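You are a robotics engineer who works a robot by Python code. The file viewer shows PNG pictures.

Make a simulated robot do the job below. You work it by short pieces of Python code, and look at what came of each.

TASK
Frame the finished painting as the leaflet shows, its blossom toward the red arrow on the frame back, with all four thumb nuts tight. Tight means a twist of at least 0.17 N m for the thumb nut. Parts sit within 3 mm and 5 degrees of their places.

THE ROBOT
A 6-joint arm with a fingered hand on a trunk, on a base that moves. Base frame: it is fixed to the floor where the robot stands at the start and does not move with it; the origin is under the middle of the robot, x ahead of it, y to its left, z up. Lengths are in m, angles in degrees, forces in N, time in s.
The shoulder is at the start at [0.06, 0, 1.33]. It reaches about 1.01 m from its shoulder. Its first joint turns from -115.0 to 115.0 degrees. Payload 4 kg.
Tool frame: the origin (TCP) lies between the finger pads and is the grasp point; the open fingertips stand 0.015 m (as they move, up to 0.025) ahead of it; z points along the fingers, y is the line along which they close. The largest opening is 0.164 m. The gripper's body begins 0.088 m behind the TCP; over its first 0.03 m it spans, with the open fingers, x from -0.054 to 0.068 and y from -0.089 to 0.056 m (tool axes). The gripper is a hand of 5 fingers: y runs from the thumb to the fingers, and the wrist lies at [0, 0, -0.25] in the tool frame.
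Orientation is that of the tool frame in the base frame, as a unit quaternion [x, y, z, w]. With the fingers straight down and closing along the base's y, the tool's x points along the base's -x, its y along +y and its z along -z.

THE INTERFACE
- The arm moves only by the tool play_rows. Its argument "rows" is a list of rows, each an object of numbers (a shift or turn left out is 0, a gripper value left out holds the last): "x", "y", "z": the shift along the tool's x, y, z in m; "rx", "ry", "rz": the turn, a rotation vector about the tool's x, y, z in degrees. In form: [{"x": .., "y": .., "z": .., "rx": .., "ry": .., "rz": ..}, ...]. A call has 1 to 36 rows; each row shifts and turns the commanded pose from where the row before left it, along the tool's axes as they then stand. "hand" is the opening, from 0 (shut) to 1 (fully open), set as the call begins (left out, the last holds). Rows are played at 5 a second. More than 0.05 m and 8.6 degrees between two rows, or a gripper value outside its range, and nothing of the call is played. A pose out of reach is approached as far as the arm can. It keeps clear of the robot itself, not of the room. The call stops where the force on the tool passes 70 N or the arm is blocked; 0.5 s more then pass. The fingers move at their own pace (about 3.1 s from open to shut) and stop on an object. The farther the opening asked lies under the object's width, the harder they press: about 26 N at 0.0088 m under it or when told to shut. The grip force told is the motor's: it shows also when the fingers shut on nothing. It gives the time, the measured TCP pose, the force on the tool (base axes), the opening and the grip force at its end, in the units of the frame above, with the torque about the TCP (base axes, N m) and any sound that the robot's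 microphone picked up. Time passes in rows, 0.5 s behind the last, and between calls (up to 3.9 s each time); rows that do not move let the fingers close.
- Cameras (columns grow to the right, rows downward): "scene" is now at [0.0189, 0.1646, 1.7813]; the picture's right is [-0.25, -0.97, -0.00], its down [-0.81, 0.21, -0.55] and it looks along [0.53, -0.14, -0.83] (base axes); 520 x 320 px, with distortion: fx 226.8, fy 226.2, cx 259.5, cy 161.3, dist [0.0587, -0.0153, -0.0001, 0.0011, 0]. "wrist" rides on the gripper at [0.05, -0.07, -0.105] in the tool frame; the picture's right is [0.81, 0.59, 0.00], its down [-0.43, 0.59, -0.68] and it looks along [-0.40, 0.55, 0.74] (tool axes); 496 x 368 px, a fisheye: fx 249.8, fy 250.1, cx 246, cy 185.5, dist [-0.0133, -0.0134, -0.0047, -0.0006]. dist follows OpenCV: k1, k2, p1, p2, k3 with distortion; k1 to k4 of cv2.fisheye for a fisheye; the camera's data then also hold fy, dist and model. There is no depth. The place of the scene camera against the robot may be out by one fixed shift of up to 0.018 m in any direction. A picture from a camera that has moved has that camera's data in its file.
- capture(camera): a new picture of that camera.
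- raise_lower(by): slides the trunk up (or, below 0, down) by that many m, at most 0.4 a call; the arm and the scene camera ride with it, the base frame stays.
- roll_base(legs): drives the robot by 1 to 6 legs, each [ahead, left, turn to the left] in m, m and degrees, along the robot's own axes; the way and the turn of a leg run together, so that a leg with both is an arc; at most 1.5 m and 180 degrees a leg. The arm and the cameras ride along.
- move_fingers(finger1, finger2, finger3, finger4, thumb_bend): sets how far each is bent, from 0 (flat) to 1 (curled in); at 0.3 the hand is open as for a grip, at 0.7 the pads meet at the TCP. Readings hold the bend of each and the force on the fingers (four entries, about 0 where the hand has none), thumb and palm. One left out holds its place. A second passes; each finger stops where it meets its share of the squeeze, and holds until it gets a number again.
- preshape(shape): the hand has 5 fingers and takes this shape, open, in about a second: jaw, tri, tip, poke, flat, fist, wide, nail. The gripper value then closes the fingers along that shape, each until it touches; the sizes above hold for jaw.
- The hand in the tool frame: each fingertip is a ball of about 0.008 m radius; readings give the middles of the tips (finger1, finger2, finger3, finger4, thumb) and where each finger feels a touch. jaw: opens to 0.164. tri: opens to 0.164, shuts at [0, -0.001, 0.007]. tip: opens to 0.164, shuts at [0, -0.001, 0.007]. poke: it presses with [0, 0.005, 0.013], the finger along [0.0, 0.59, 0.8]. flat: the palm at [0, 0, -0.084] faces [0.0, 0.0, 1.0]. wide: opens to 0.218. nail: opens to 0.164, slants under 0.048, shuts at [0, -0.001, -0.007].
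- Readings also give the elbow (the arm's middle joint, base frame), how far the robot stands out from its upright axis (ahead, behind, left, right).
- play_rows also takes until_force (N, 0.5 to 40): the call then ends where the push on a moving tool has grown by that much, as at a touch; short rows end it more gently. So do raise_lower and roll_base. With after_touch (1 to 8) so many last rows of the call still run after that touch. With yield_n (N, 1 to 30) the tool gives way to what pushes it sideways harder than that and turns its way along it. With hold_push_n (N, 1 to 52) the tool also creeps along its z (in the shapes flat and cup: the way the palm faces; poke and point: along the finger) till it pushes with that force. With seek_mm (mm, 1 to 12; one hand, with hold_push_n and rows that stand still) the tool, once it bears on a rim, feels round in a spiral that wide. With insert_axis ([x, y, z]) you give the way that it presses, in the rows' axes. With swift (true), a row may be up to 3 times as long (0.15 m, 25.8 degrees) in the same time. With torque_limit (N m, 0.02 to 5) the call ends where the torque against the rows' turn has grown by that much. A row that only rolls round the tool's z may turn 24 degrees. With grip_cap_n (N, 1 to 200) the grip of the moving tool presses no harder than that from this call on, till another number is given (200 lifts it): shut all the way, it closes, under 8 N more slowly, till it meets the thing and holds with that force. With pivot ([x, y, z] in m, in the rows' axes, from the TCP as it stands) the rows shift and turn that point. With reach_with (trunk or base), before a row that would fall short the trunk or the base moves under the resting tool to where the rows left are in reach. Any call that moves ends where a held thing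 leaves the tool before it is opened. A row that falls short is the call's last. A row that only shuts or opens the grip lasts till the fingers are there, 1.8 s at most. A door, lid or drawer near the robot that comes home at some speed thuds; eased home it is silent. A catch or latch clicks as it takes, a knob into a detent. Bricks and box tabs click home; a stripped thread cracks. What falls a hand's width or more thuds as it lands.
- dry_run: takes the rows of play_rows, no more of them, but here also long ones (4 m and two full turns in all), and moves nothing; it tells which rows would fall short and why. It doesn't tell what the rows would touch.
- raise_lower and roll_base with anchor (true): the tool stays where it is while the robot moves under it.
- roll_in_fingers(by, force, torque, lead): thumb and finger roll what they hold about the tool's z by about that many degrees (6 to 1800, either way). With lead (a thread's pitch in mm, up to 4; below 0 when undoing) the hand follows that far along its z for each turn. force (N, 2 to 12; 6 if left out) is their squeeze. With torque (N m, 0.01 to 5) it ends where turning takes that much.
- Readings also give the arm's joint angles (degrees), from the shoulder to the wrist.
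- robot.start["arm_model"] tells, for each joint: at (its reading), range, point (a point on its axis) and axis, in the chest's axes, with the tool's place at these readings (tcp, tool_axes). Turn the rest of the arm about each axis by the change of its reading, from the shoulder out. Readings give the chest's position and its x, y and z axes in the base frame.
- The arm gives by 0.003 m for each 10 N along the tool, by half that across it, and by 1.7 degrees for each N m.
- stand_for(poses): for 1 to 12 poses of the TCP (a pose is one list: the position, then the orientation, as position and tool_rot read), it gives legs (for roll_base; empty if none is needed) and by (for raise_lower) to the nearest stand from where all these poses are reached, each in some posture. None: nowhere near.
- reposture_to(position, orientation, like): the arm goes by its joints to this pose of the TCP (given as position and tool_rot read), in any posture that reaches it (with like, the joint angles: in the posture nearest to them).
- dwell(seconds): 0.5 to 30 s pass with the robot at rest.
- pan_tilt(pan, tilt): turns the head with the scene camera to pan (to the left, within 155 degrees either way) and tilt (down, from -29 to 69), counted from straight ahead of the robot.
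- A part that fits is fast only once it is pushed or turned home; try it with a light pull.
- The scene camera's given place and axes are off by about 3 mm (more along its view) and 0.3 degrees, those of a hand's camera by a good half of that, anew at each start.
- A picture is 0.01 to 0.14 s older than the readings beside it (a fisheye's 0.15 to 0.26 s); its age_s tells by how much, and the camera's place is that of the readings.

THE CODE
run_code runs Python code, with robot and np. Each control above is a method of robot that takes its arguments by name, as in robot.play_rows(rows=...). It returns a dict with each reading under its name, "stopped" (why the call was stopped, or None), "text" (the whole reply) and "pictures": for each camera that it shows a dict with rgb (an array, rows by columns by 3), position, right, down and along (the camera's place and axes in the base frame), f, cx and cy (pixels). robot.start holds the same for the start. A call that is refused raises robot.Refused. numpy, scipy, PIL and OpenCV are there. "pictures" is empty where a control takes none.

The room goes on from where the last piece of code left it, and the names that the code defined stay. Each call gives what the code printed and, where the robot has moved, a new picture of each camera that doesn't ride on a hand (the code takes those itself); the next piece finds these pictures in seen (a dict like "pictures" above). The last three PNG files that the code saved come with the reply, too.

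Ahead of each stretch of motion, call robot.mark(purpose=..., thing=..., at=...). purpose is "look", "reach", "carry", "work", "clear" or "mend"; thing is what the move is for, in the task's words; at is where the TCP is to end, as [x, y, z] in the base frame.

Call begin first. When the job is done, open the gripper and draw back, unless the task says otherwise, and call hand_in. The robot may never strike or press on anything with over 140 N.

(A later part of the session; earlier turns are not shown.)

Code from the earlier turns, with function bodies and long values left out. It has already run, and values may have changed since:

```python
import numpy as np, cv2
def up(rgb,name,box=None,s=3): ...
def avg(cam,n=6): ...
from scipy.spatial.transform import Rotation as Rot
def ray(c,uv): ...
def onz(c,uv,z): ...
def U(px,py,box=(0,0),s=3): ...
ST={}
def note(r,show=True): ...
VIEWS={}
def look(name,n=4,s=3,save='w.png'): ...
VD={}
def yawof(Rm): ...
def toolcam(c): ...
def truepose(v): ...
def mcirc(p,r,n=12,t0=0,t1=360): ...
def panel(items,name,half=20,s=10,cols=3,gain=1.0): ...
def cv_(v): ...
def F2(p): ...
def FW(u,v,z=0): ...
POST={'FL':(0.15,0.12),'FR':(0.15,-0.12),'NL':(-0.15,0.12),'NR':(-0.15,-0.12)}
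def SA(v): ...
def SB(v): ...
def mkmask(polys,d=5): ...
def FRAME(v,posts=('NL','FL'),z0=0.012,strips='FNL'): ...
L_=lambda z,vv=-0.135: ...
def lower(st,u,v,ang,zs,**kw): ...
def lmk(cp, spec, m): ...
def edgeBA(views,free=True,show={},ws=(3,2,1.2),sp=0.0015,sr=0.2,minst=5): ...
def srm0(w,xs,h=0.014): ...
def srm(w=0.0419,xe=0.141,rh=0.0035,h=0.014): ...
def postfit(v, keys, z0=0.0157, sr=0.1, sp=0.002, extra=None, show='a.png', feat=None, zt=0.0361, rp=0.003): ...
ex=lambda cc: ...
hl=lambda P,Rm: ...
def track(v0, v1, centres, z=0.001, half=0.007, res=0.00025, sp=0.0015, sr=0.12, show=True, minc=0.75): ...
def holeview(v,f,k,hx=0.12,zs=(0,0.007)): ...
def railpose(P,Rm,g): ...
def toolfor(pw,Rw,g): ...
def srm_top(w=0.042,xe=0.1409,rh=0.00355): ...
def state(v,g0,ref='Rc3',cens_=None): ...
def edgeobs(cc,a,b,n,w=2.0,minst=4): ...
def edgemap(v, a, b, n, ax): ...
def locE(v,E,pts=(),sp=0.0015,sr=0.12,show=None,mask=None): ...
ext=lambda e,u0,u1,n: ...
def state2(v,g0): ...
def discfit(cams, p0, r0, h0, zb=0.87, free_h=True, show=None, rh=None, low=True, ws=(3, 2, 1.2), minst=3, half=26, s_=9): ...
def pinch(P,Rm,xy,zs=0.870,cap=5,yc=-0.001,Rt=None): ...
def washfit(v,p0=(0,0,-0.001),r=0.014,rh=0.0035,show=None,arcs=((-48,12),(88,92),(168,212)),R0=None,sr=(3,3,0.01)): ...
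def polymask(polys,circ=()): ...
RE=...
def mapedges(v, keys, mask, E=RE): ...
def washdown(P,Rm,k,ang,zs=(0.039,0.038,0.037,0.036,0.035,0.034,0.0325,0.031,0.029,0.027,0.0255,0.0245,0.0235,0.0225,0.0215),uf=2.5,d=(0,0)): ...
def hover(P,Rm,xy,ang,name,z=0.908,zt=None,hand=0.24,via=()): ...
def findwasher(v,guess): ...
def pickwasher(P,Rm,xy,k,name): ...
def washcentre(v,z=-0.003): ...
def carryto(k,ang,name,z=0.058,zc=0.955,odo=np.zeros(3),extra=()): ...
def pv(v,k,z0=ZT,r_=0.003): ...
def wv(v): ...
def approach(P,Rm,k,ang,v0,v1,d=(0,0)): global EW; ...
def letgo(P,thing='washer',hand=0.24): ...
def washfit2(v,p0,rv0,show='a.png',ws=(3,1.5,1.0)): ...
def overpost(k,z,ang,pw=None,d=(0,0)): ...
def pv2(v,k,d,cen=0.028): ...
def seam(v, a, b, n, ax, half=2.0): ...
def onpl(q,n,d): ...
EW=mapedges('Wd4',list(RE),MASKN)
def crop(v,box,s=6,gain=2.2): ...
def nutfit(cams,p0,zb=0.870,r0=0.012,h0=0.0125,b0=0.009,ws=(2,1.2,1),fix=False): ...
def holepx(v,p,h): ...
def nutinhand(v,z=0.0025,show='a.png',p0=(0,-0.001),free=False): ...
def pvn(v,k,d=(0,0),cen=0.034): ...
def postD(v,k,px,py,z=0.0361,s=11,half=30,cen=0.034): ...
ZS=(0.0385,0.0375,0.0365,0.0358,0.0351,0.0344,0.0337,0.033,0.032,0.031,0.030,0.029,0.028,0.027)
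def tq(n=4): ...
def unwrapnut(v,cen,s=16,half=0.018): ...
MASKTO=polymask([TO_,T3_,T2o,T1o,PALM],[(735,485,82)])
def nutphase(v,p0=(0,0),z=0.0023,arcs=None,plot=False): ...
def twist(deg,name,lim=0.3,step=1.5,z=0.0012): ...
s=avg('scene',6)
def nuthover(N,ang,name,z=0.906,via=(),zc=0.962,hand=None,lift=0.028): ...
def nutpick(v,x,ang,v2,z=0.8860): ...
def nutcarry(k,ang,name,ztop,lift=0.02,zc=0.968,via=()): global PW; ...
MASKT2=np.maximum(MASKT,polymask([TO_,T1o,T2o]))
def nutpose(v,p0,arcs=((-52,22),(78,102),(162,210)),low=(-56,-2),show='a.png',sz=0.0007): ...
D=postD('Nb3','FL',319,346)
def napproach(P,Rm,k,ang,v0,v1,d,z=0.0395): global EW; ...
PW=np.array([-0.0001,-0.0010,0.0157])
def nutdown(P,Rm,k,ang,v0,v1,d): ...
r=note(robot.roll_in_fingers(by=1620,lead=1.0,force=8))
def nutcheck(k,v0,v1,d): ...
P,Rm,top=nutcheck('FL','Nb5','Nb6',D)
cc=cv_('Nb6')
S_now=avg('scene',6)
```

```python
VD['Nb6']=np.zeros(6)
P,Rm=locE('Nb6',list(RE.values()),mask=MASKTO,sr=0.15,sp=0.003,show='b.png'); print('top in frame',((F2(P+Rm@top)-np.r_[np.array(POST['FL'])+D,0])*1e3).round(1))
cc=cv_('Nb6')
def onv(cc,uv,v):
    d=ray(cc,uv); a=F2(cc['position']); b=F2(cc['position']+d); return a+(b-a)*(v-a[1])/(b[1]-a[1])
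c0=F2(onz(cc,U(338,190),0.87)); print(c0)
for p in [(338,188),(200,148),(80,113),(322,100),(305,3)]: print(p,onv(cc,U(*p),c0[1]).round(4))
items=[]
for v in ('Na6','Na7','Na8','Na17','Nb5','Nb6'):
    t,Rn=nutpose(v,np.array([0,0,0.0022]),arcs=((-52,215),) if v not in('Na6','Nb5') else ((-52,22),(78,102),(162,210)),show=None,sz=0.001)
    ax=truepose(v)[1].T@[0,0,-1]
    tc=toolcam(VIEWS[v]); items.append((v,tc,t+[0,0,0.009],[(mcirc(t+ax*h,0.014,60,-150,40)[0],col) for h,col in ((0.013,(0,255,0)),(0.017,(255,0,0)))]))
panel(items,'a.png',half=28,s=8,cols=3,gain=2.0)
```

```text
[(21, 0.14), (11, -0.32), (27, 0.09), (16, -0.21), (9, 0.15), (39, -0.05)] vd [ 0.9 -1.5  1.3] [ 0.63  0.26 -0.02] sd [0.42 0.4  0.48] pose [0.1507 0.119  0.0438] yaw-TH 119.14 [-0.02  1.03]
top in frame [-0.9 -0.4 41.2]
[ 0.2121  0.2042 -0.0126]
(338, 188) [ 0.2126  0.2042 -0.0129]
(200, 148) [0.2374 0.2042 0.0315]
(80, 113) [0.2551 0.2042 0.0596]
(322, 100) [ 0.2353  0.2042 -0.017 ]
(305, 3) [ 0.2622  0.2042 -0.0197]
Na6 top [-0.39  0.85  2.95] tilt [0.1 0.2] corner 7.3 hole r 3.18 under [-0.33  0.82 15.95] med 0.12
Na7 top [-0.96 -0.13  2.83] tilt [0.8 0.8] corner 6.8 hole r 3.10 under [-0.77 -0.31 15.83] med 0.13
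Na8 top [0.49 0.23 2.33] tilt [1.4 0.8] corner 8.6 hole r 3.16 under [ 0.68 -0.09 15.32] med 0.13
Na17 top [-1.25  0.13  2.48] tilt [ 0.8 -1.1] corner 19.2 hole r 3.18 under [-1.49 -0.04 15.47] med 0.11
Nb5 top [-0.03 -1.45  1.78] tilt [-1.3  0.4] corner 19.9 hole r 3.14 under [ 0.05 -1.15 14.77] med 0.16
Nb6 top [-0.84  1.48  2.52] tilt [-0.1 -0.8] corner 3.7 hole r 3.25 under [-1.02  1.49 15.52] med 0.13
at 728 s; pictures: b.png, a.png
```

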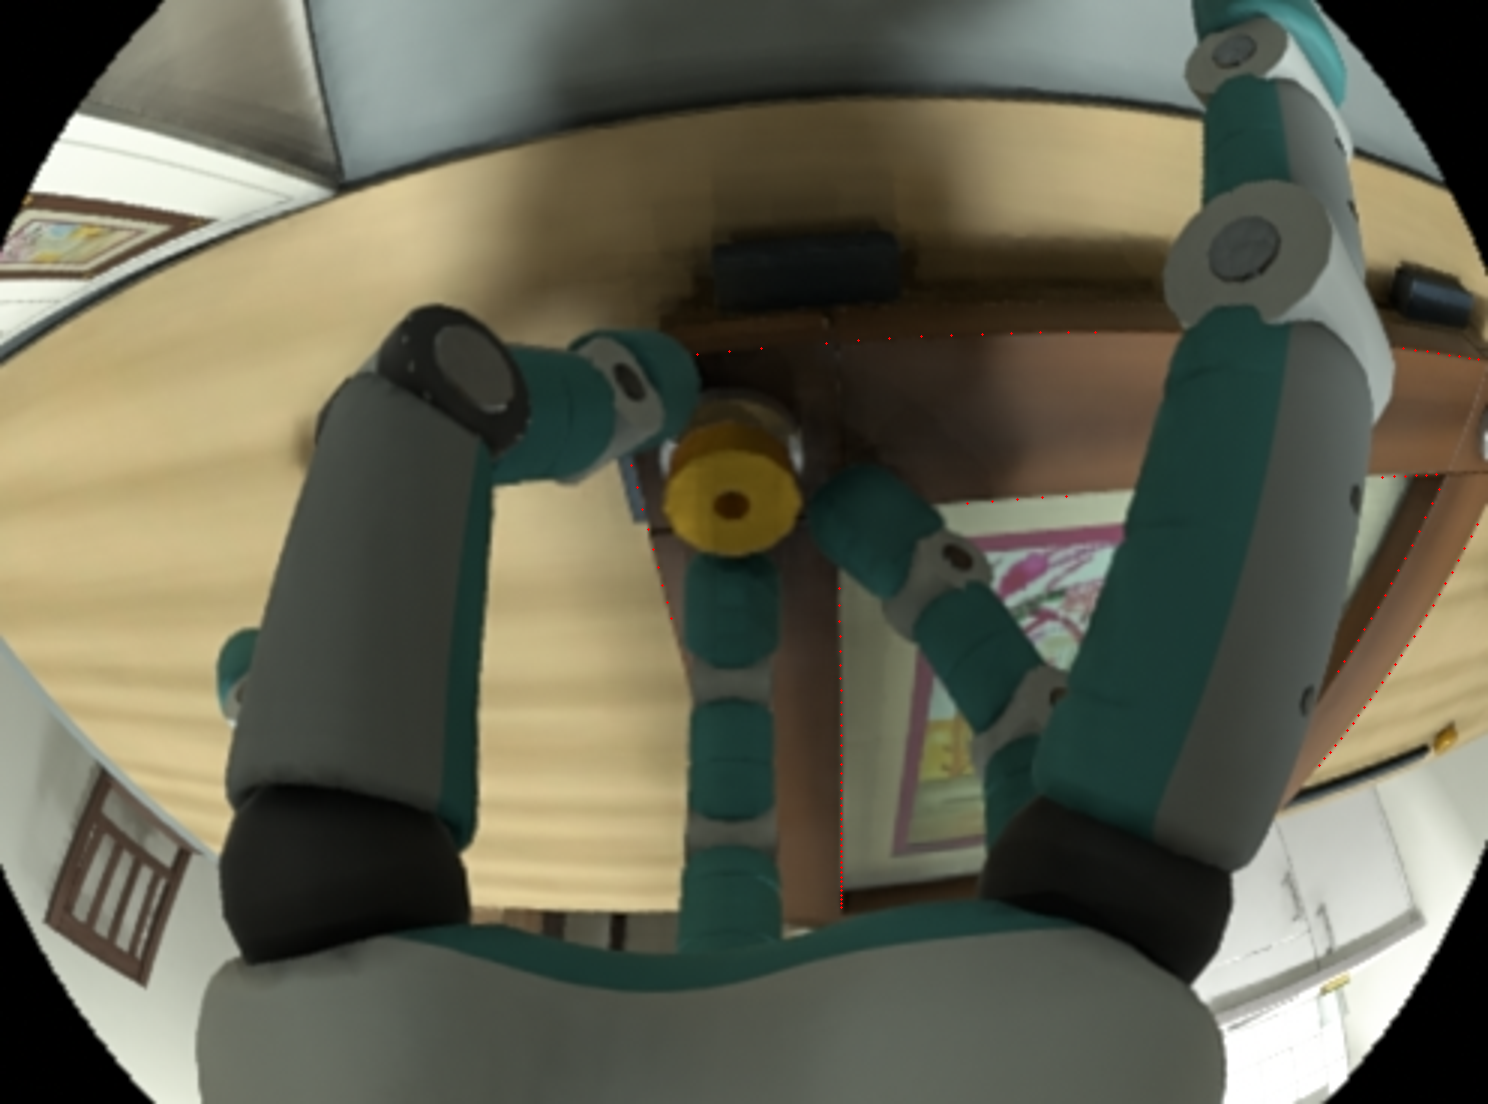

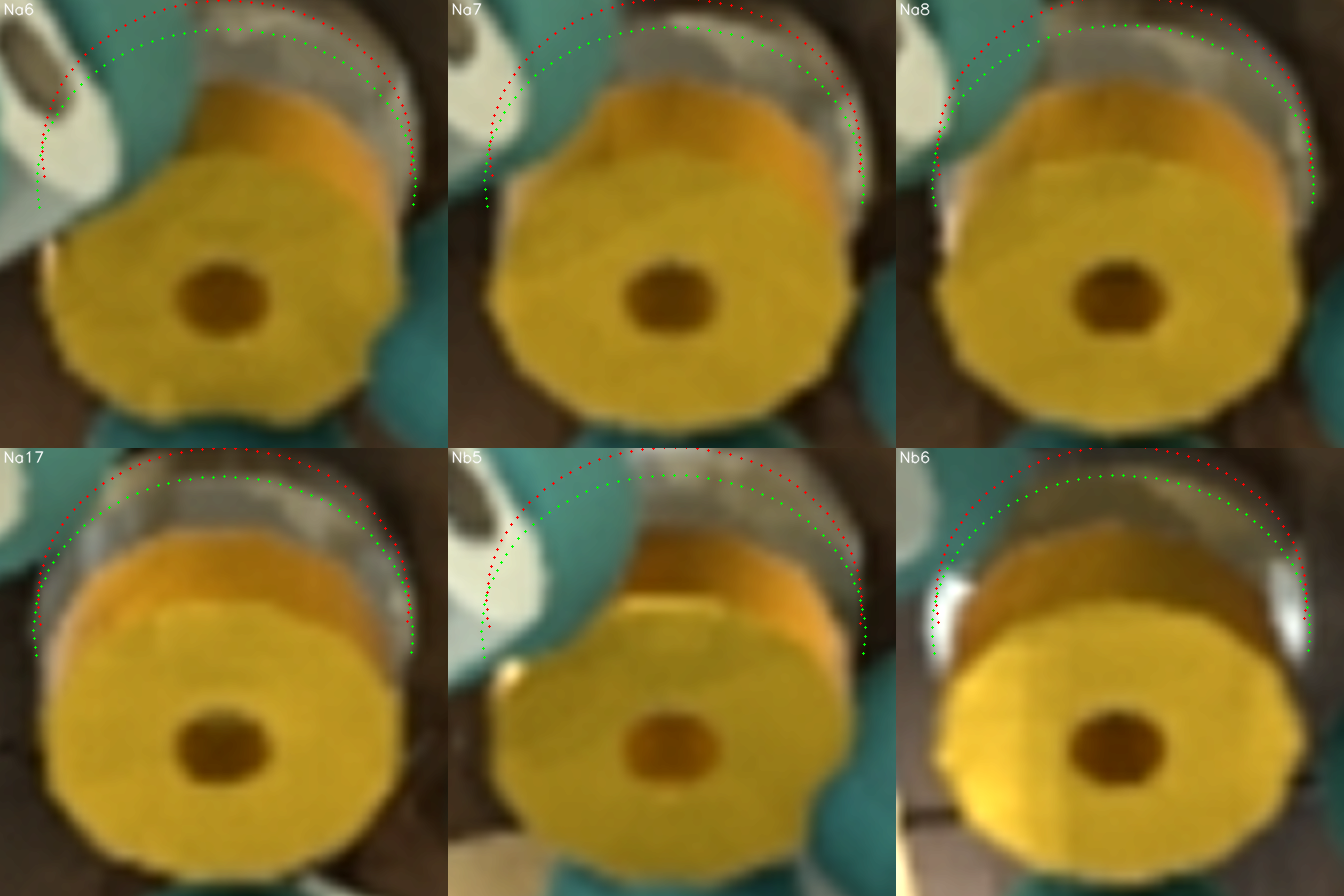

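```python
def unwind(deg,top,lift=0.004,ztop=0.0018,hand=0.21):
    n=int(np.ceil((deg-16)/23.5)); s=(deg-16)/n
    rows=[dict(x=float(top[0]),y=float(top[1]-0.0003),z=-lift,rz=-8.0)]+[dict(rz=-s)]*n+[dict(z=float(lift+top[2]-ztop),rz=-8.0),dict(x=0.0)]
    return note(robot.play_rows(rows=rows,hand=hand))
def nutlook(v):
    look(v,n=6); VD[v]=np.zeros(6); top,Rn=nutpose(v,np.array([0,0,0.002]),arcs=((-52,215),),sz=0.001); nutphase(v,top[:2],z=top[2],arcs=[(20,215)]); return top
robot.mark(purpose='work',thing='thumb nut',at=[float(a) for a in FW(*POST['FL'],0.043)])
r=unwind(280,np.array([-0.0008,0.0014,0.0025]))
top=nutlook('Nb7')
```

```text
t=731.5 P [0.746, 0.0772, 0.924] z [-0.012 -0.003 -1.   ] y [-0.738  0.675  0.007] F [0.3, -0.4, -0.1] T [0.03, 0.02, -0.03] w 0.0333 g 0.0 stop None
   > joints allow a turn about the tool's z of: [300.0, -40.0]
Nb7 top [-1.55 -0.74  0.1 ] tilt [ 0.2 -1.9] corner 12.1 hole r 3.17 under [-1.98 -0.8  13.09] med 0.13
Nb7 n 98 centre [-1.6 -0.8] flats 24.6 corner in tool 13.6 in frame 25.7 med 0.19 mm hand yaw 39.3
at 732 s; pictures: scene, w.png, a.png
```

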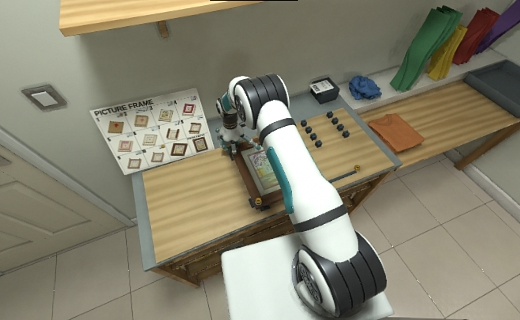

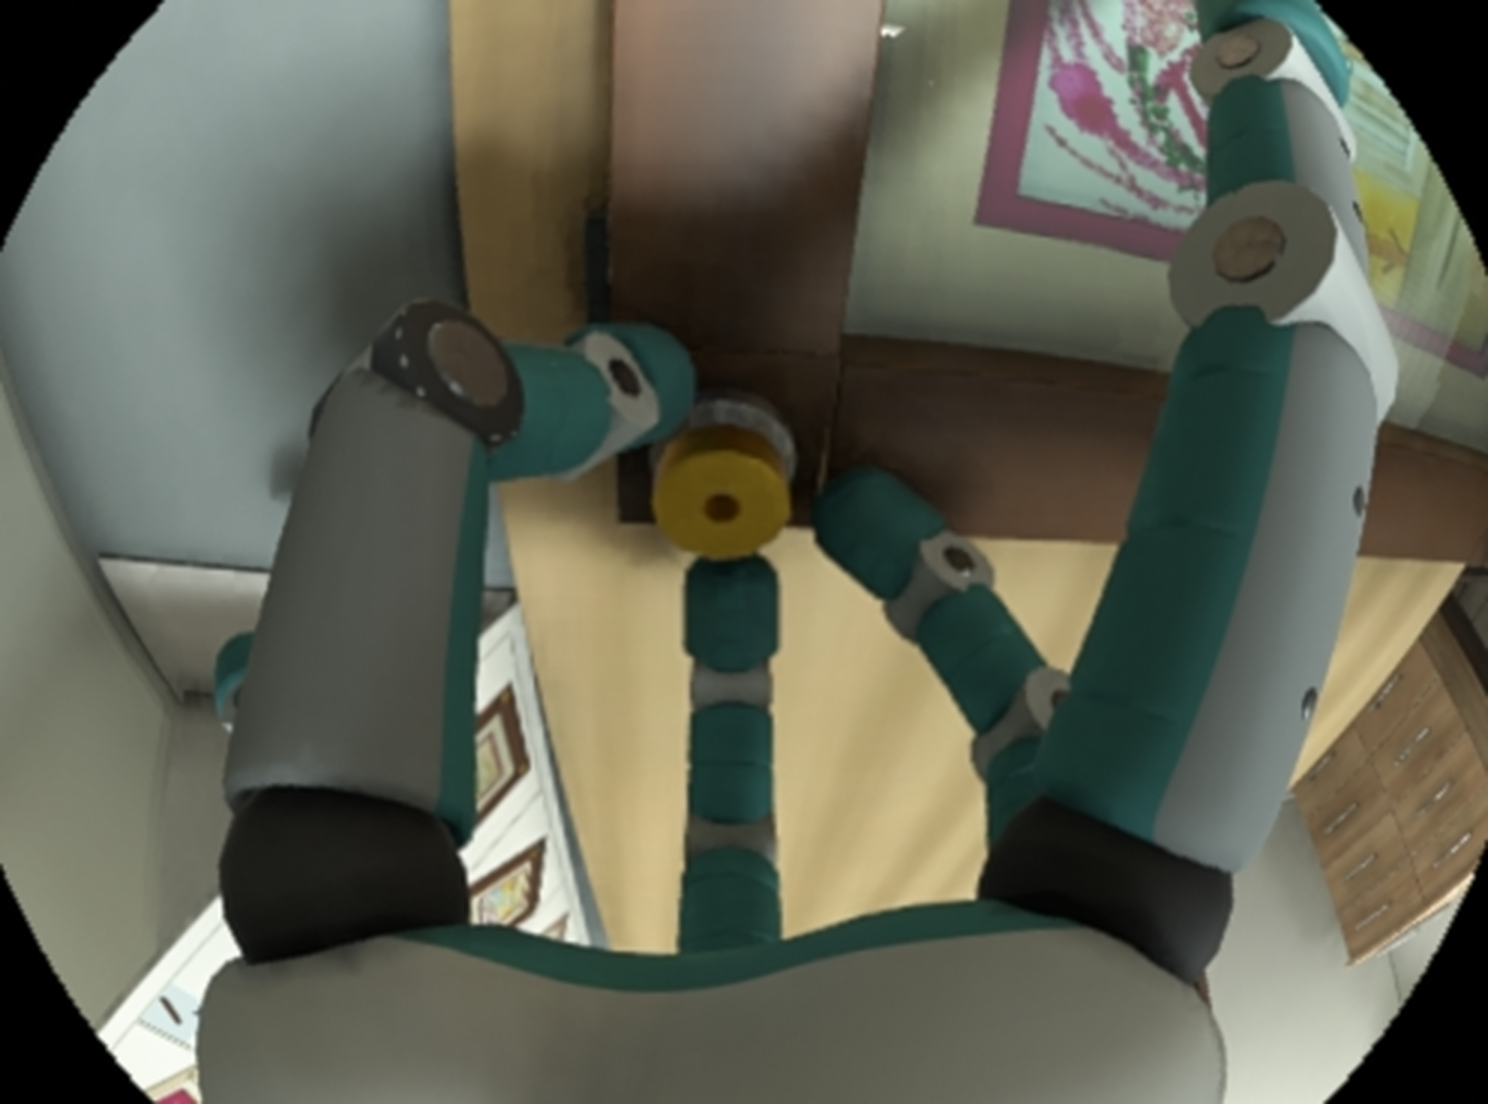

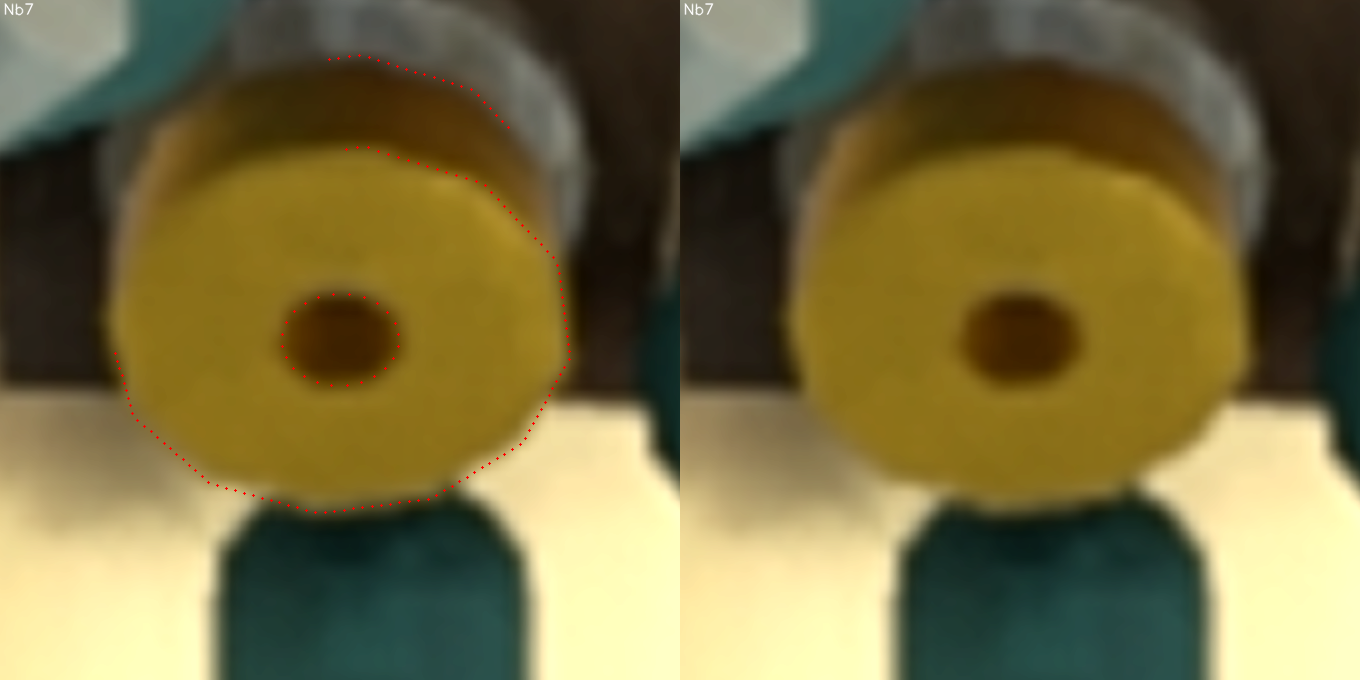

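```python
r=note(robot.play_rows(rows=[dict(x=-0.0017,y=-0.0007,z=-0.0005),dict(x=0.0),dict(x=0.0)],hand=0.0,grip_cap_n=11)); print(r['finger forces'],r['fingertips'])
y0=yawof(Rot.from_quat(r['tool_rot']).as_matrix())
r=note(robot.play_rows(rows=[dict(rz=a) for a in [8.]+[16.]*12+[10.]*9],torque_limit=0.08)); print(r['finger forces'],r['fingertips'],'turned',(y0-yawof(Rot.from_quat(r['tool_rot']).as_matrix()))%360)
look('Nb8',n=6); VD['Nb8']=np.zeros(6); top,Rn=nutpose('Nb8',np.array([0,0,0.002]))
```

```text
t=732.7 P [0.7484, 0.0789, 0.923] z [-0.014 -0.002 -1.   ] y [-0.736  0.677  0.009] F [-0.9, 0.0, 0.7] T [0.04, 0.01, 0.0] w 0.018 g 7.7 stop None
   > mean force: [-0.34, 0.08, 0.19]
   > touch: [-, [0.0073, 0.009, 0.0076], [-0.0051, 0.009, 0.007], -, [0.0005, -0.0124, 0.007]]
   > joints allow a turn about the tool's z of: [300.0, -40.0]
[0.1, 5.7, 4.2, 0.0, 7.4, 0.0] [[0.1092, -0.0363, -0.0083], [0.0095, 0.0144, 0.0063], [-0.0095, 0.0123, 0.0074], [-0.1086, -0.0352, -0.0076], [-0.0003, -0.0178, 0.0064]]
t=737.6 P [0.7482, 0.0784, 0.9225] z [-0.012 -0.012 -1.   ] y [-0.888 -0.459  0.016] F [-2.8, -0.8, 0.6] T [0.01, 0.0, 0.01] w 0.0172 g 11.0 stop None
   > touch: [-, [0.007, 0.0101, 0.0074], [-0.0065, 0.01, 0.0071], -, [-0.0007, -0.011, 0.006]]
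   > joints allow a turn about the tool's z of: [10.0, -330.0]
[0.0, 8.1, 6.6, 0.0, 8.3, 0.0] [[0.0885, -0.0292, 0.0057], [0.0098, 0.0136, 0.0082], [-0.0104, 0.014, 0.0071], [-0.0879, -0.0289, 0.0053], [-0.0002, -0.0167, 0.0059]] turned 290.0651222782677
Nb8 top [-0.33  1.58  1.9 ] tilt [ 1.5 -1.5] corner 7.9 hole r 3.34 under [-0.67  1.24 14.89] med 0.10
at 738 s; pictures: scene, w.png, a.png
```

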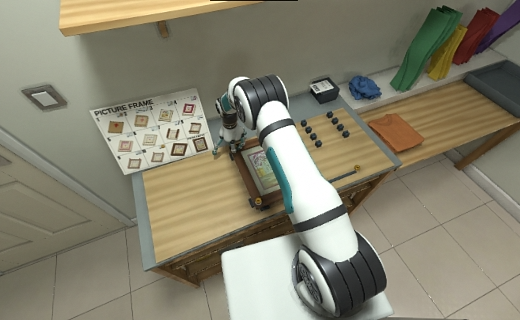

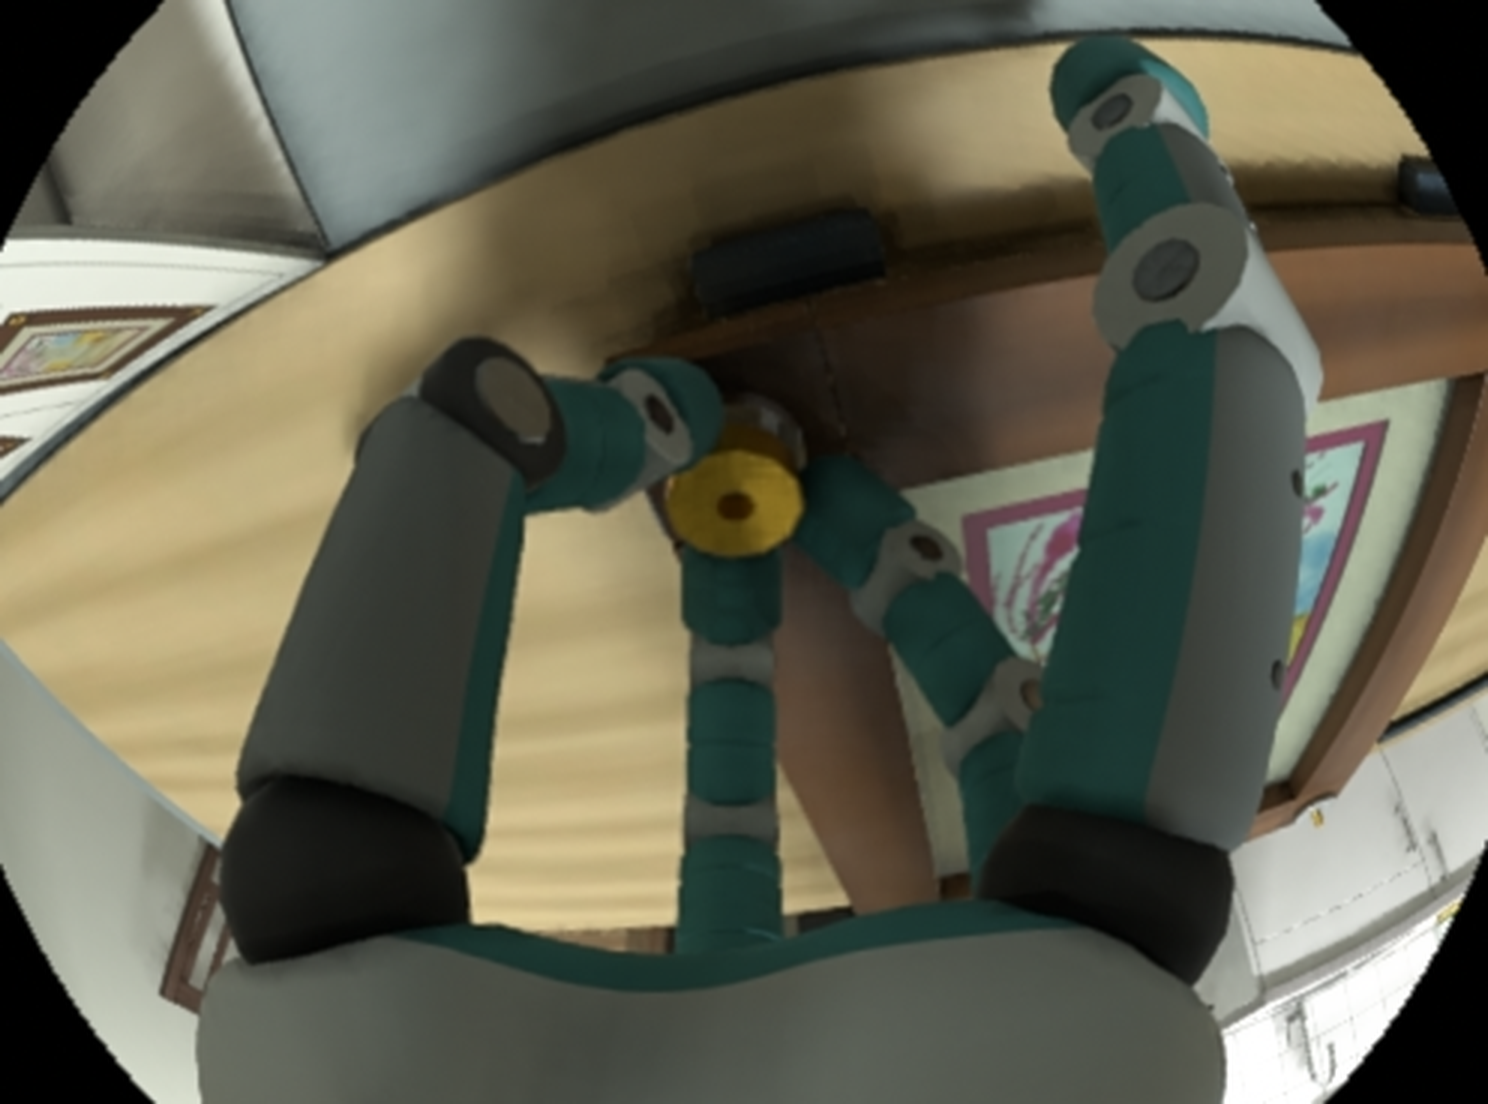

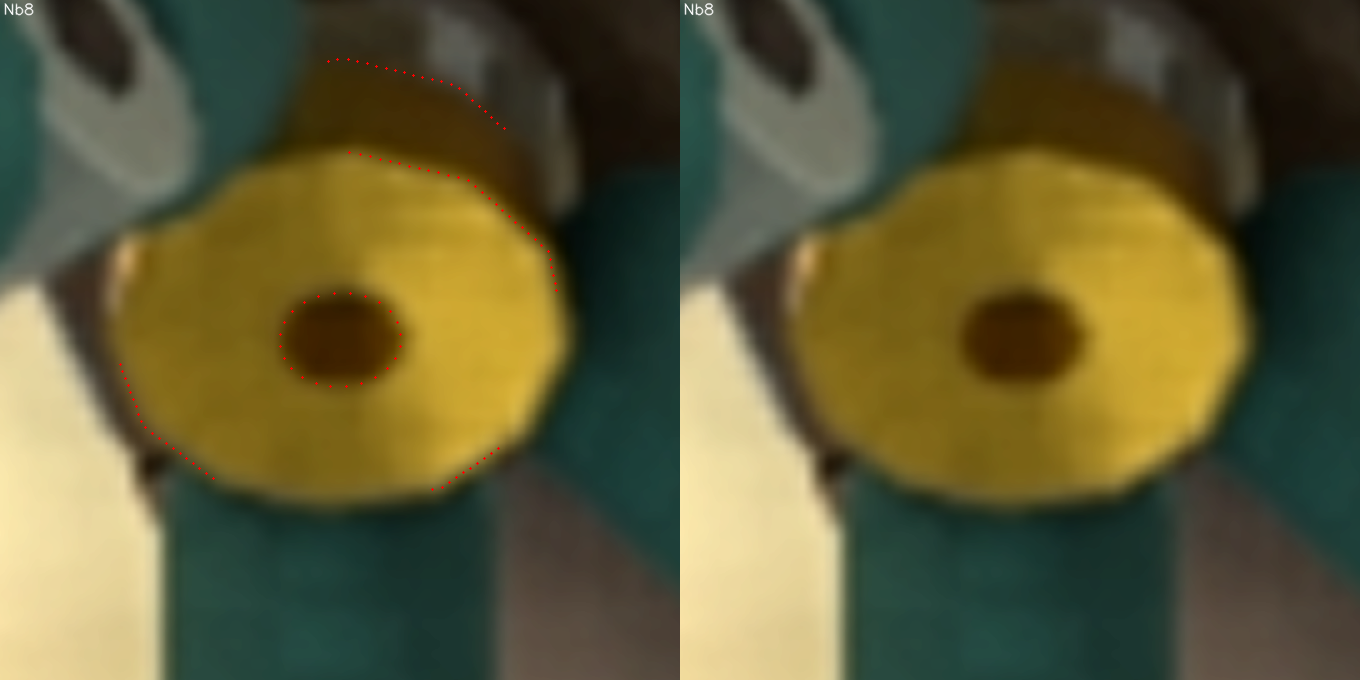

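```python
r=note(robot.play_rows(rows=[dict(x=0.0)],hand=0.21),False)
r=unwind(285,np.array([0.0,0.0003,0.0012]),ztop=0.0021)
top=nutlook('Nb9')
```

```text
t=742.3 P [0.7473, 0.079, 0.9253] z [-0.008 -0.012 -1.   ] y [-0.675  0.738 -0.003] F [0.9, -0.1, -0.5] T [0.0, -0.02, 0.0] w 0.0348 g 0.0 stop None
   > joints allow a turn about the tool's z of: [290.0, -50.0]
Nb9 top [0.6  0.73 4.37] tilt [ 1.1 -1.6] corner 21.3 hole r 3.25 under [ 0.23  0.48 17.37] med 0.11
Nb9 n 98 centre [0.5 0.4] flats 24.8 corner in tool 20.5 in frame 13.6 med 0.07 mm hand yaw 34.1
at 742 s; pictures: scene, w.png, a.png
```

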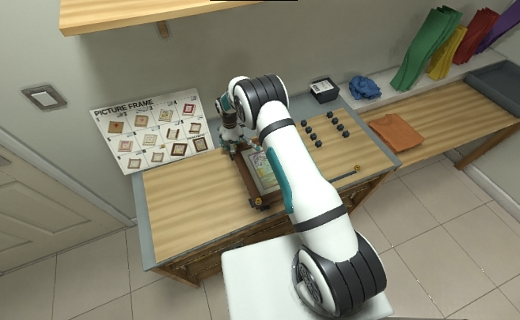

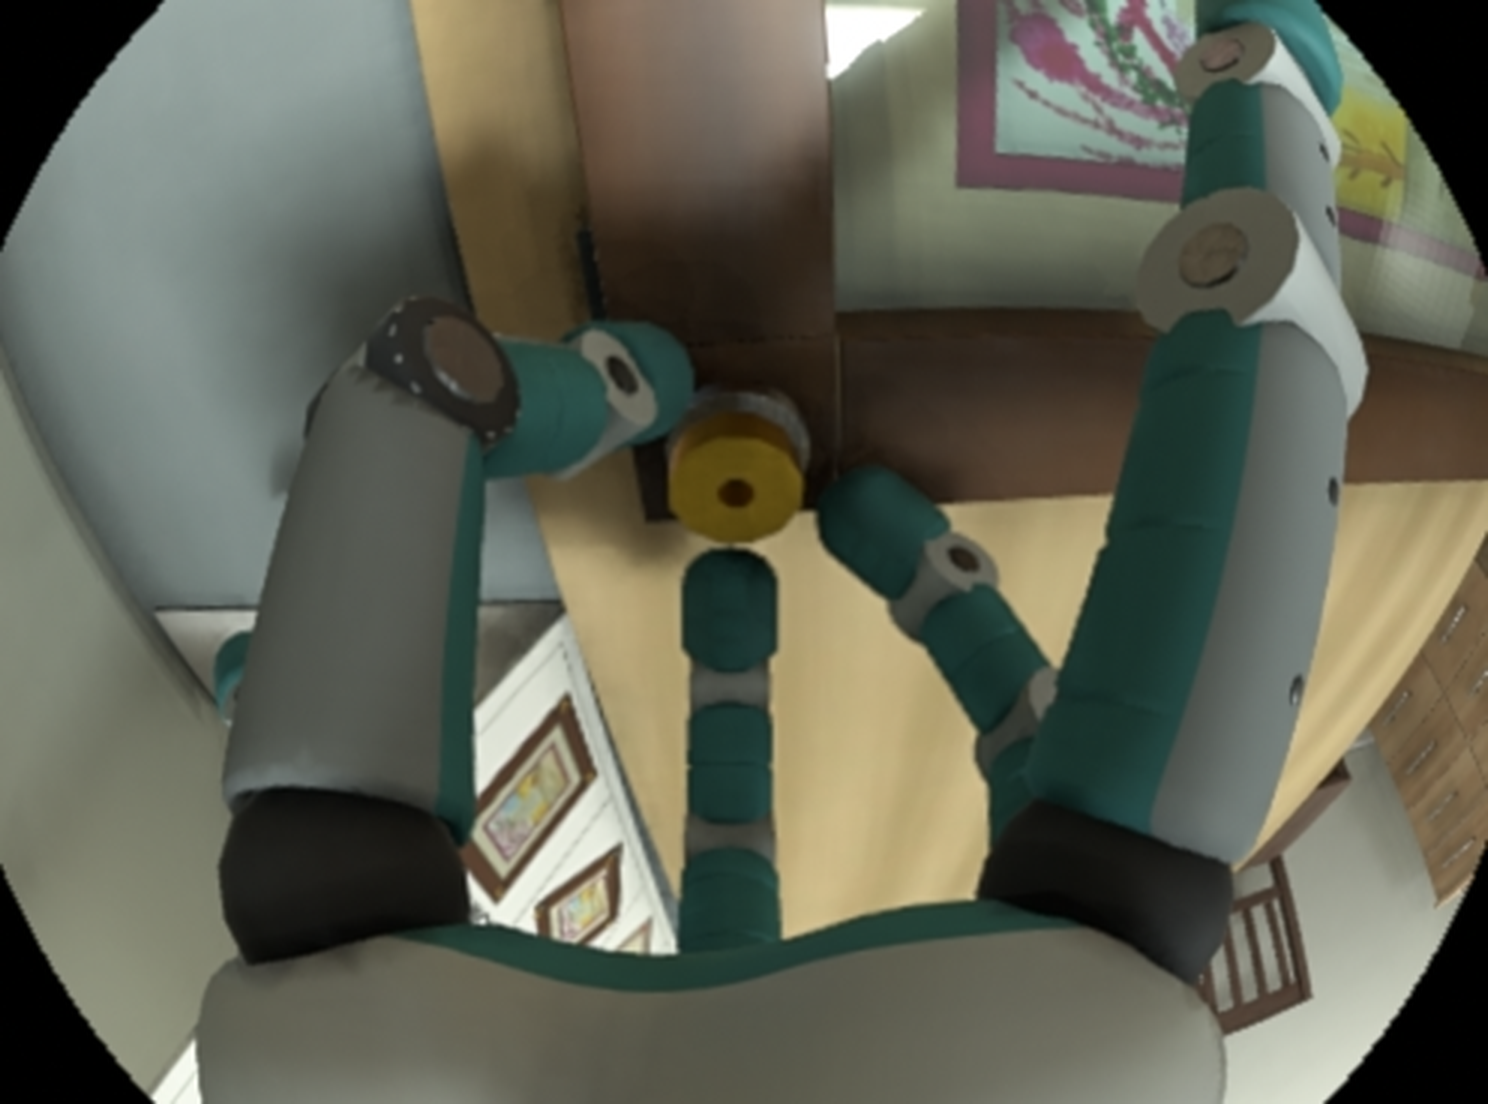

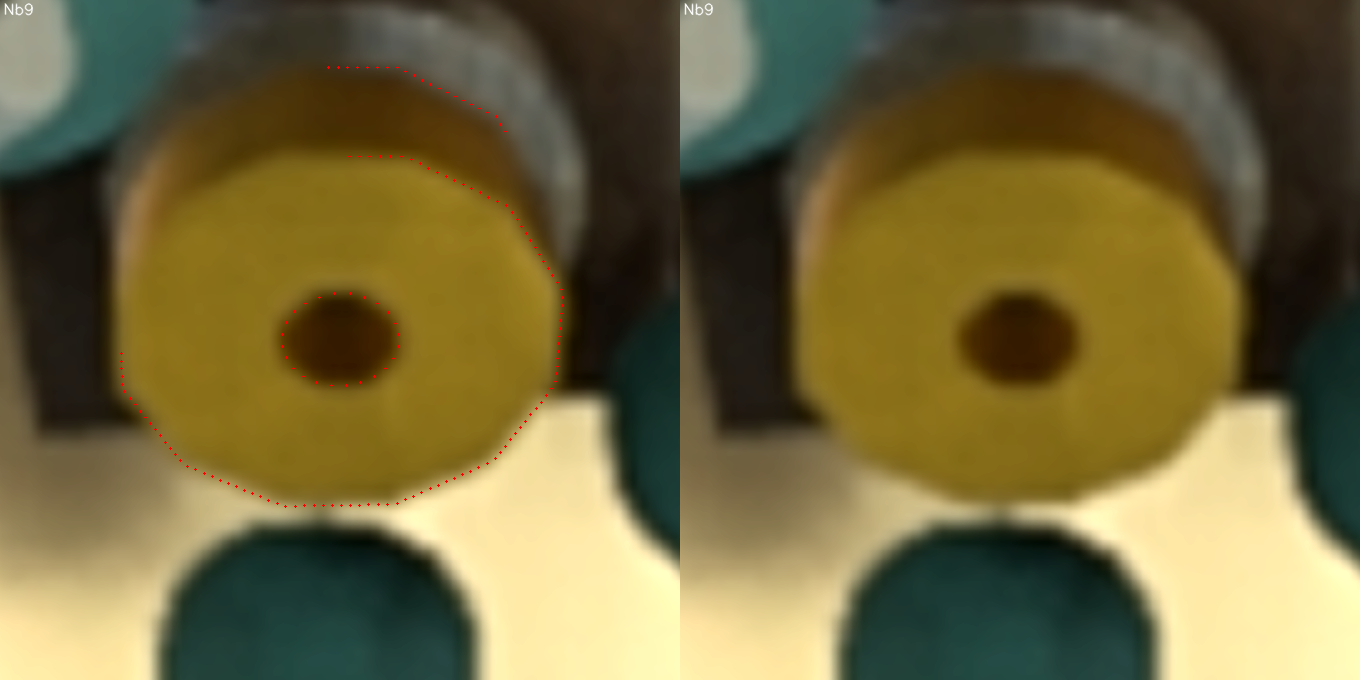

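```python
def stroke(name,deg,shift=(0,0,0),lim=0.07,fast=12.,cap=11):
    r=note(robot.play_rows(rows=[dict(x=float(shift[0]),y=float(shift[1]),z=float(shift[2])),dict(x=0.0),dict(x=0.0)],hand=0.0,grip_cap_n=cap)); print(r['finger forces'],r['fingertips'])
    y0=yawof(Rot.from_quat(r['tool_rot']).as_matrix()); n=int(np.ceil((deg-12)/fast))
    r=note(robot.play_rows(rows=[dict(rz=a) for a in [6.]+[(deg-12)/n]*n+[6.]],torque_limit=lim)); print(r['finger forces'],r['fingertips'],'turned',(y0-yawof(Rot.from_quat(r['tool_rot']).as_matrix()))%360)
    look(name,n=6); VD[name]=np.zeros(6); top,Rn=nutpose(name,np.array([0,0,0.002])); return r,top
r,top=stroke('Nb10',280,(0.0005,0.0002,0.0015),fast=10.)
```

```text
t=744.1 P [0.7468, 0.0786, 0.9228] z [-0.01  -0.012 -1.   ] y [-0.67   0.742 -0.002] F [-2.4, 0.0, -0.2] T [0.02, 0.0, -0.02] w 0.0225 g 11.0 stop None
   > mean force: [-0.46, 0.51, 0.26]
   > touch: [-, [0.0071, 0.0092, 0.005], [-0.0081, 0.0081, 0.0054], -, [-0.0012, -0.0131, 0.006]]
   > joints allow a turn about the tool's z of: [290.0, -50.0]
[0.1, 5.3, 5.0, 0.0, 7.3, 0.0] [[0.1009, -0.033, 0.0006], [0.01, 0.0139, 0.0057], [-0.01, 0.0139, 0.0064], [-0.0981, -0.032, 0.0003], [-0.0003, -0.018, 0.0065]]
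t=749.1 P [0.7493, 0.0777, 0.9243] z [-0.011 -0.01  -1.   ] y [ 0.324 -0.946  0.006] F [1.8, -1.2, -0.1] T [0.05, 0.0, 0.12] w 0.0216 g 11.2 stop stopped in row 22: the torque grew by the amount asked; the commanded pose is now the measured one
   > touch: [-, [0.0056, 0.0101, 0.0061], [-0.0076, 0.0098, 0.0053], -, [0.0013, -0.0117, 0.0057]]
   > joints allow a turn about the tool's z of: [90.0, -250.0]
   > stopped in row 22: the torque grew by the amount asked; the commanded pose is now the measured one
[0.0, 7.1, 7.1, 0.1, 8.2, 0.0] [[0.0981, -0.0319, 0.001], [0.01, 0.0139, 0.0057], [-0.0096, 0.0145, 0.0058], [-0.0934, -0.0312, 0.0043], [-0.0001, -0.0171, 0.0057]] turned 203.20565073392316
Nb10 top [-1.97  0.86  2.21] tilt [-0.3  0.6] corner 29.4 hole r 3.24 under [-1.82  0.93 15.21] med 0.14
at 749 s; pictures: scene, w.png, a.png
```

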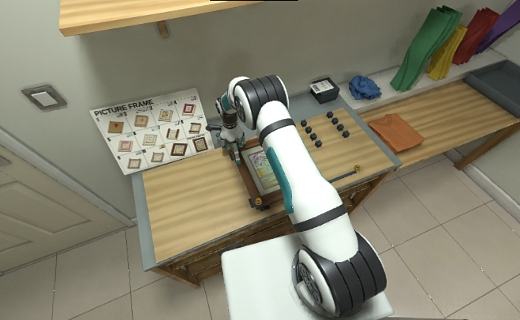

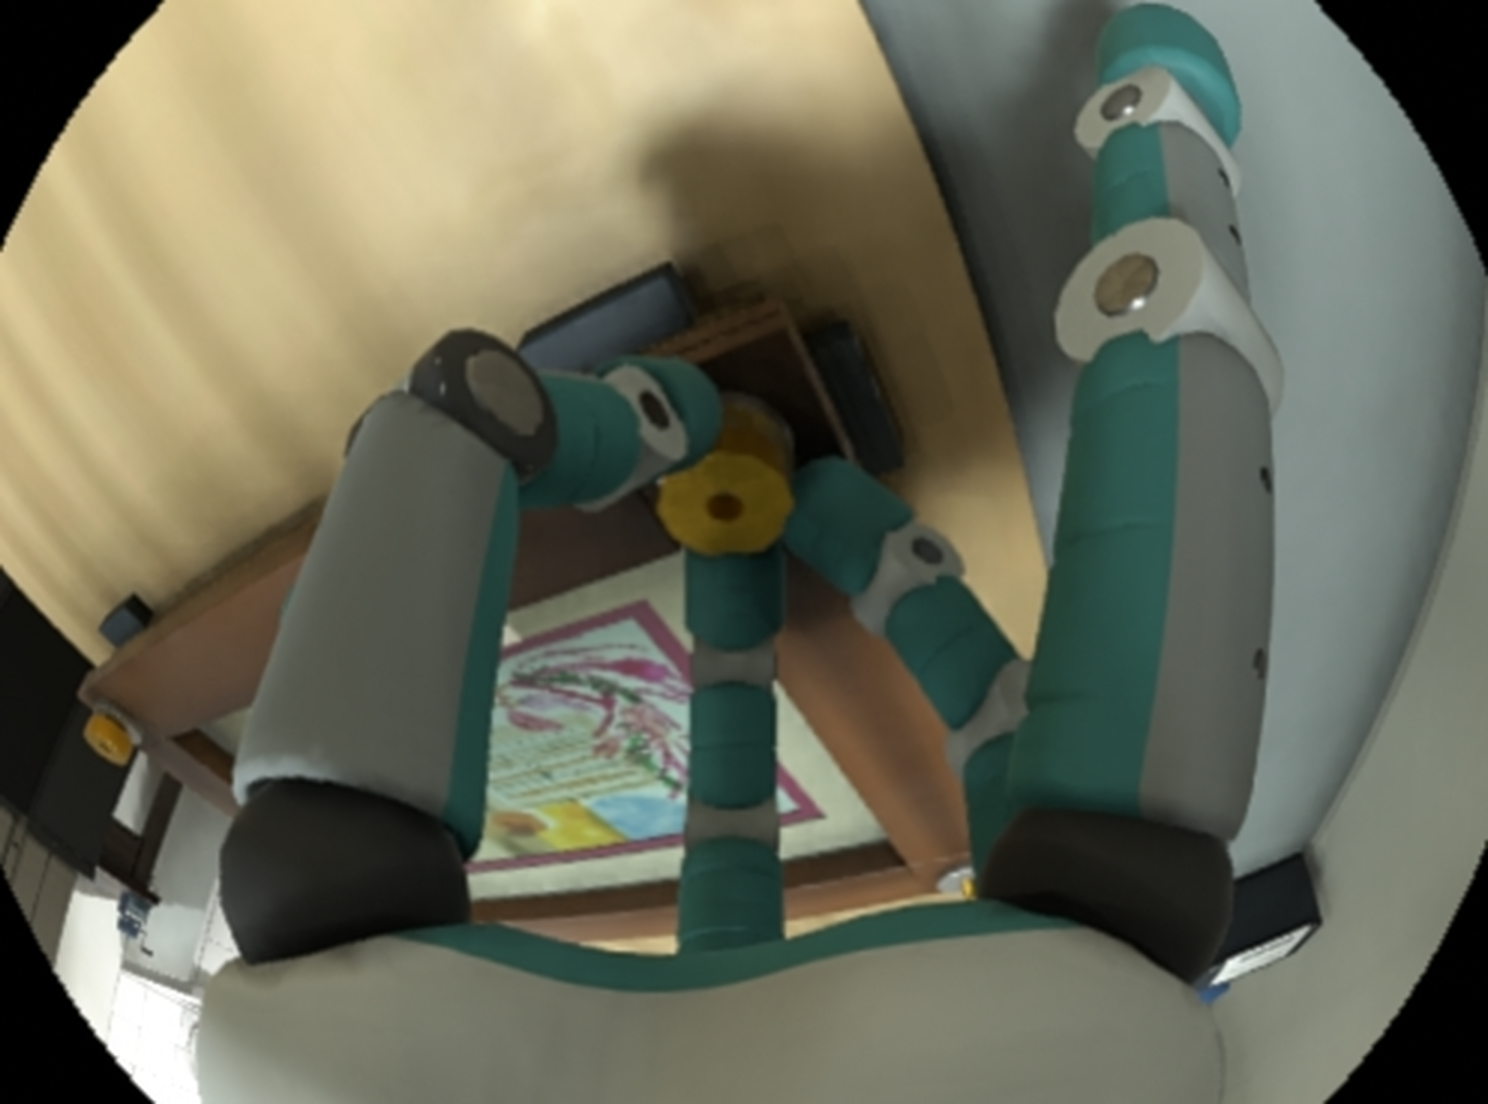

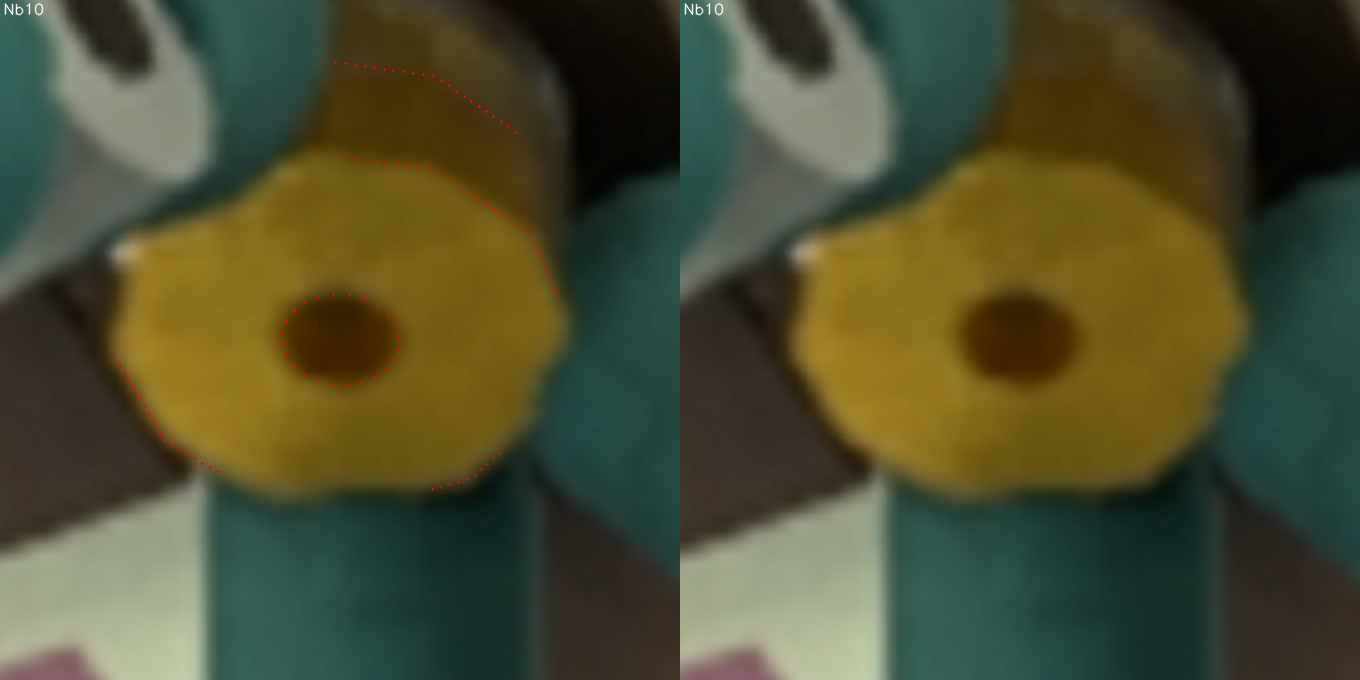

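```python
def snug(name,deg,top,lim,step=2.0,squeeze=True):
    if squeeze:
        r=note(robot.play_rows(rows=[dict(x=0.0)]*2,hand=0.0,grip_cap_n=200)); print(r['finger forces'],r['fingertips'])
    y0=yawof(Rot.from_quat(ST['tool_rot']).as_matrix())
    r=note(robot.play_rows(rows=[dict(rz=step)]*int(round(deg/step)),torque_limit=lim,pivot=[float(top[0]*0.7),float(top[1]*0.7),0.0])); print(r['finger forces'],r['fingertips'],'turned',(y0-yawof(Rot.from_quat(r['tool_rot']).as_matrix()))%360)
    look(name,n=3); VD[name]=np.zeros(6); top,Rn=nutpose(name,np.array([top[0],top[1],0.002])); return r,top
r,top=snug('Nb11',36,top,0.14)
```

```text
t=749.9 P [0.7473, 0.0785, 0.9227] z [-0.01 -0.01 -1.  ] y [ 0.329 -0.944  0.006] F [2.3, 0.4, 0.0] T [-0.02, 0.01, 0.18] w 0.0227 g 26.7 stop None
   > mean force: [2.01, -1.1, 0.01]
   > touch: [-, [0.0065, 0.0101, 0.0049], [-0.0073, 0.0097, 0.0064], -, [0.0011, -0.0119, 0.0049]]
   > joints allow a turn about the tool's z of: [90.0, -250.0]
[0.0, 14.7, 15.0, 0.1, 21.1, 0.1] [[0.097, -0.0318, 0.002], [0.0103, 0.0136, 0.0048], [-0.0101, 0.0141, 0.006], [-0.0906, -0.0301, 0.0044], [-0.0002, -0.016, 0.005]]
t=756.4 P [0.7487, 0.076, 0.9241] z [-0.014 -0.012 -1.   ] y [-0.275 -0.961  0.016] F [0.4, -1.3, -0.2] T [-0.02, -0.04, 0.28] w 0.0217 g 25.5 stop stopped in row 18: the torque grew by the amount asked; the commanded pose is now the measured one
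   > touch: [-, [0.005, 0.0096, 0.0071], [-0.0067, 0.0097, 0.0058], -, [0.0009, -0.0117, 0.0047]]
   > joints allow a turn about the tool's z of: [50.0, -290.0]
   > stopped in row 18: the torque grew by the amount asked; the commanded pose is now the measured one
[0.0, 16.6, 15.8, 0.1, 20.8, 0.0] [[0.0987, -0.0321, 0.0017], [0.0085, 0.0133, 0.0068], [-0.0101, 0.0141, 0.006], [-0.0894, -0.0298, 0.0057], [0.0007, -0.0163, 0.0053]] turned 35.2128842889129
Nb11 top [-2.47  1.06  2.4 ] tilt [0.2 0.5] corner 26.3 hole r 3.31 under [-2.34  1.02 15.4 ] med 0.10
at 756 s; pictures: scene, w.png, a.png
```

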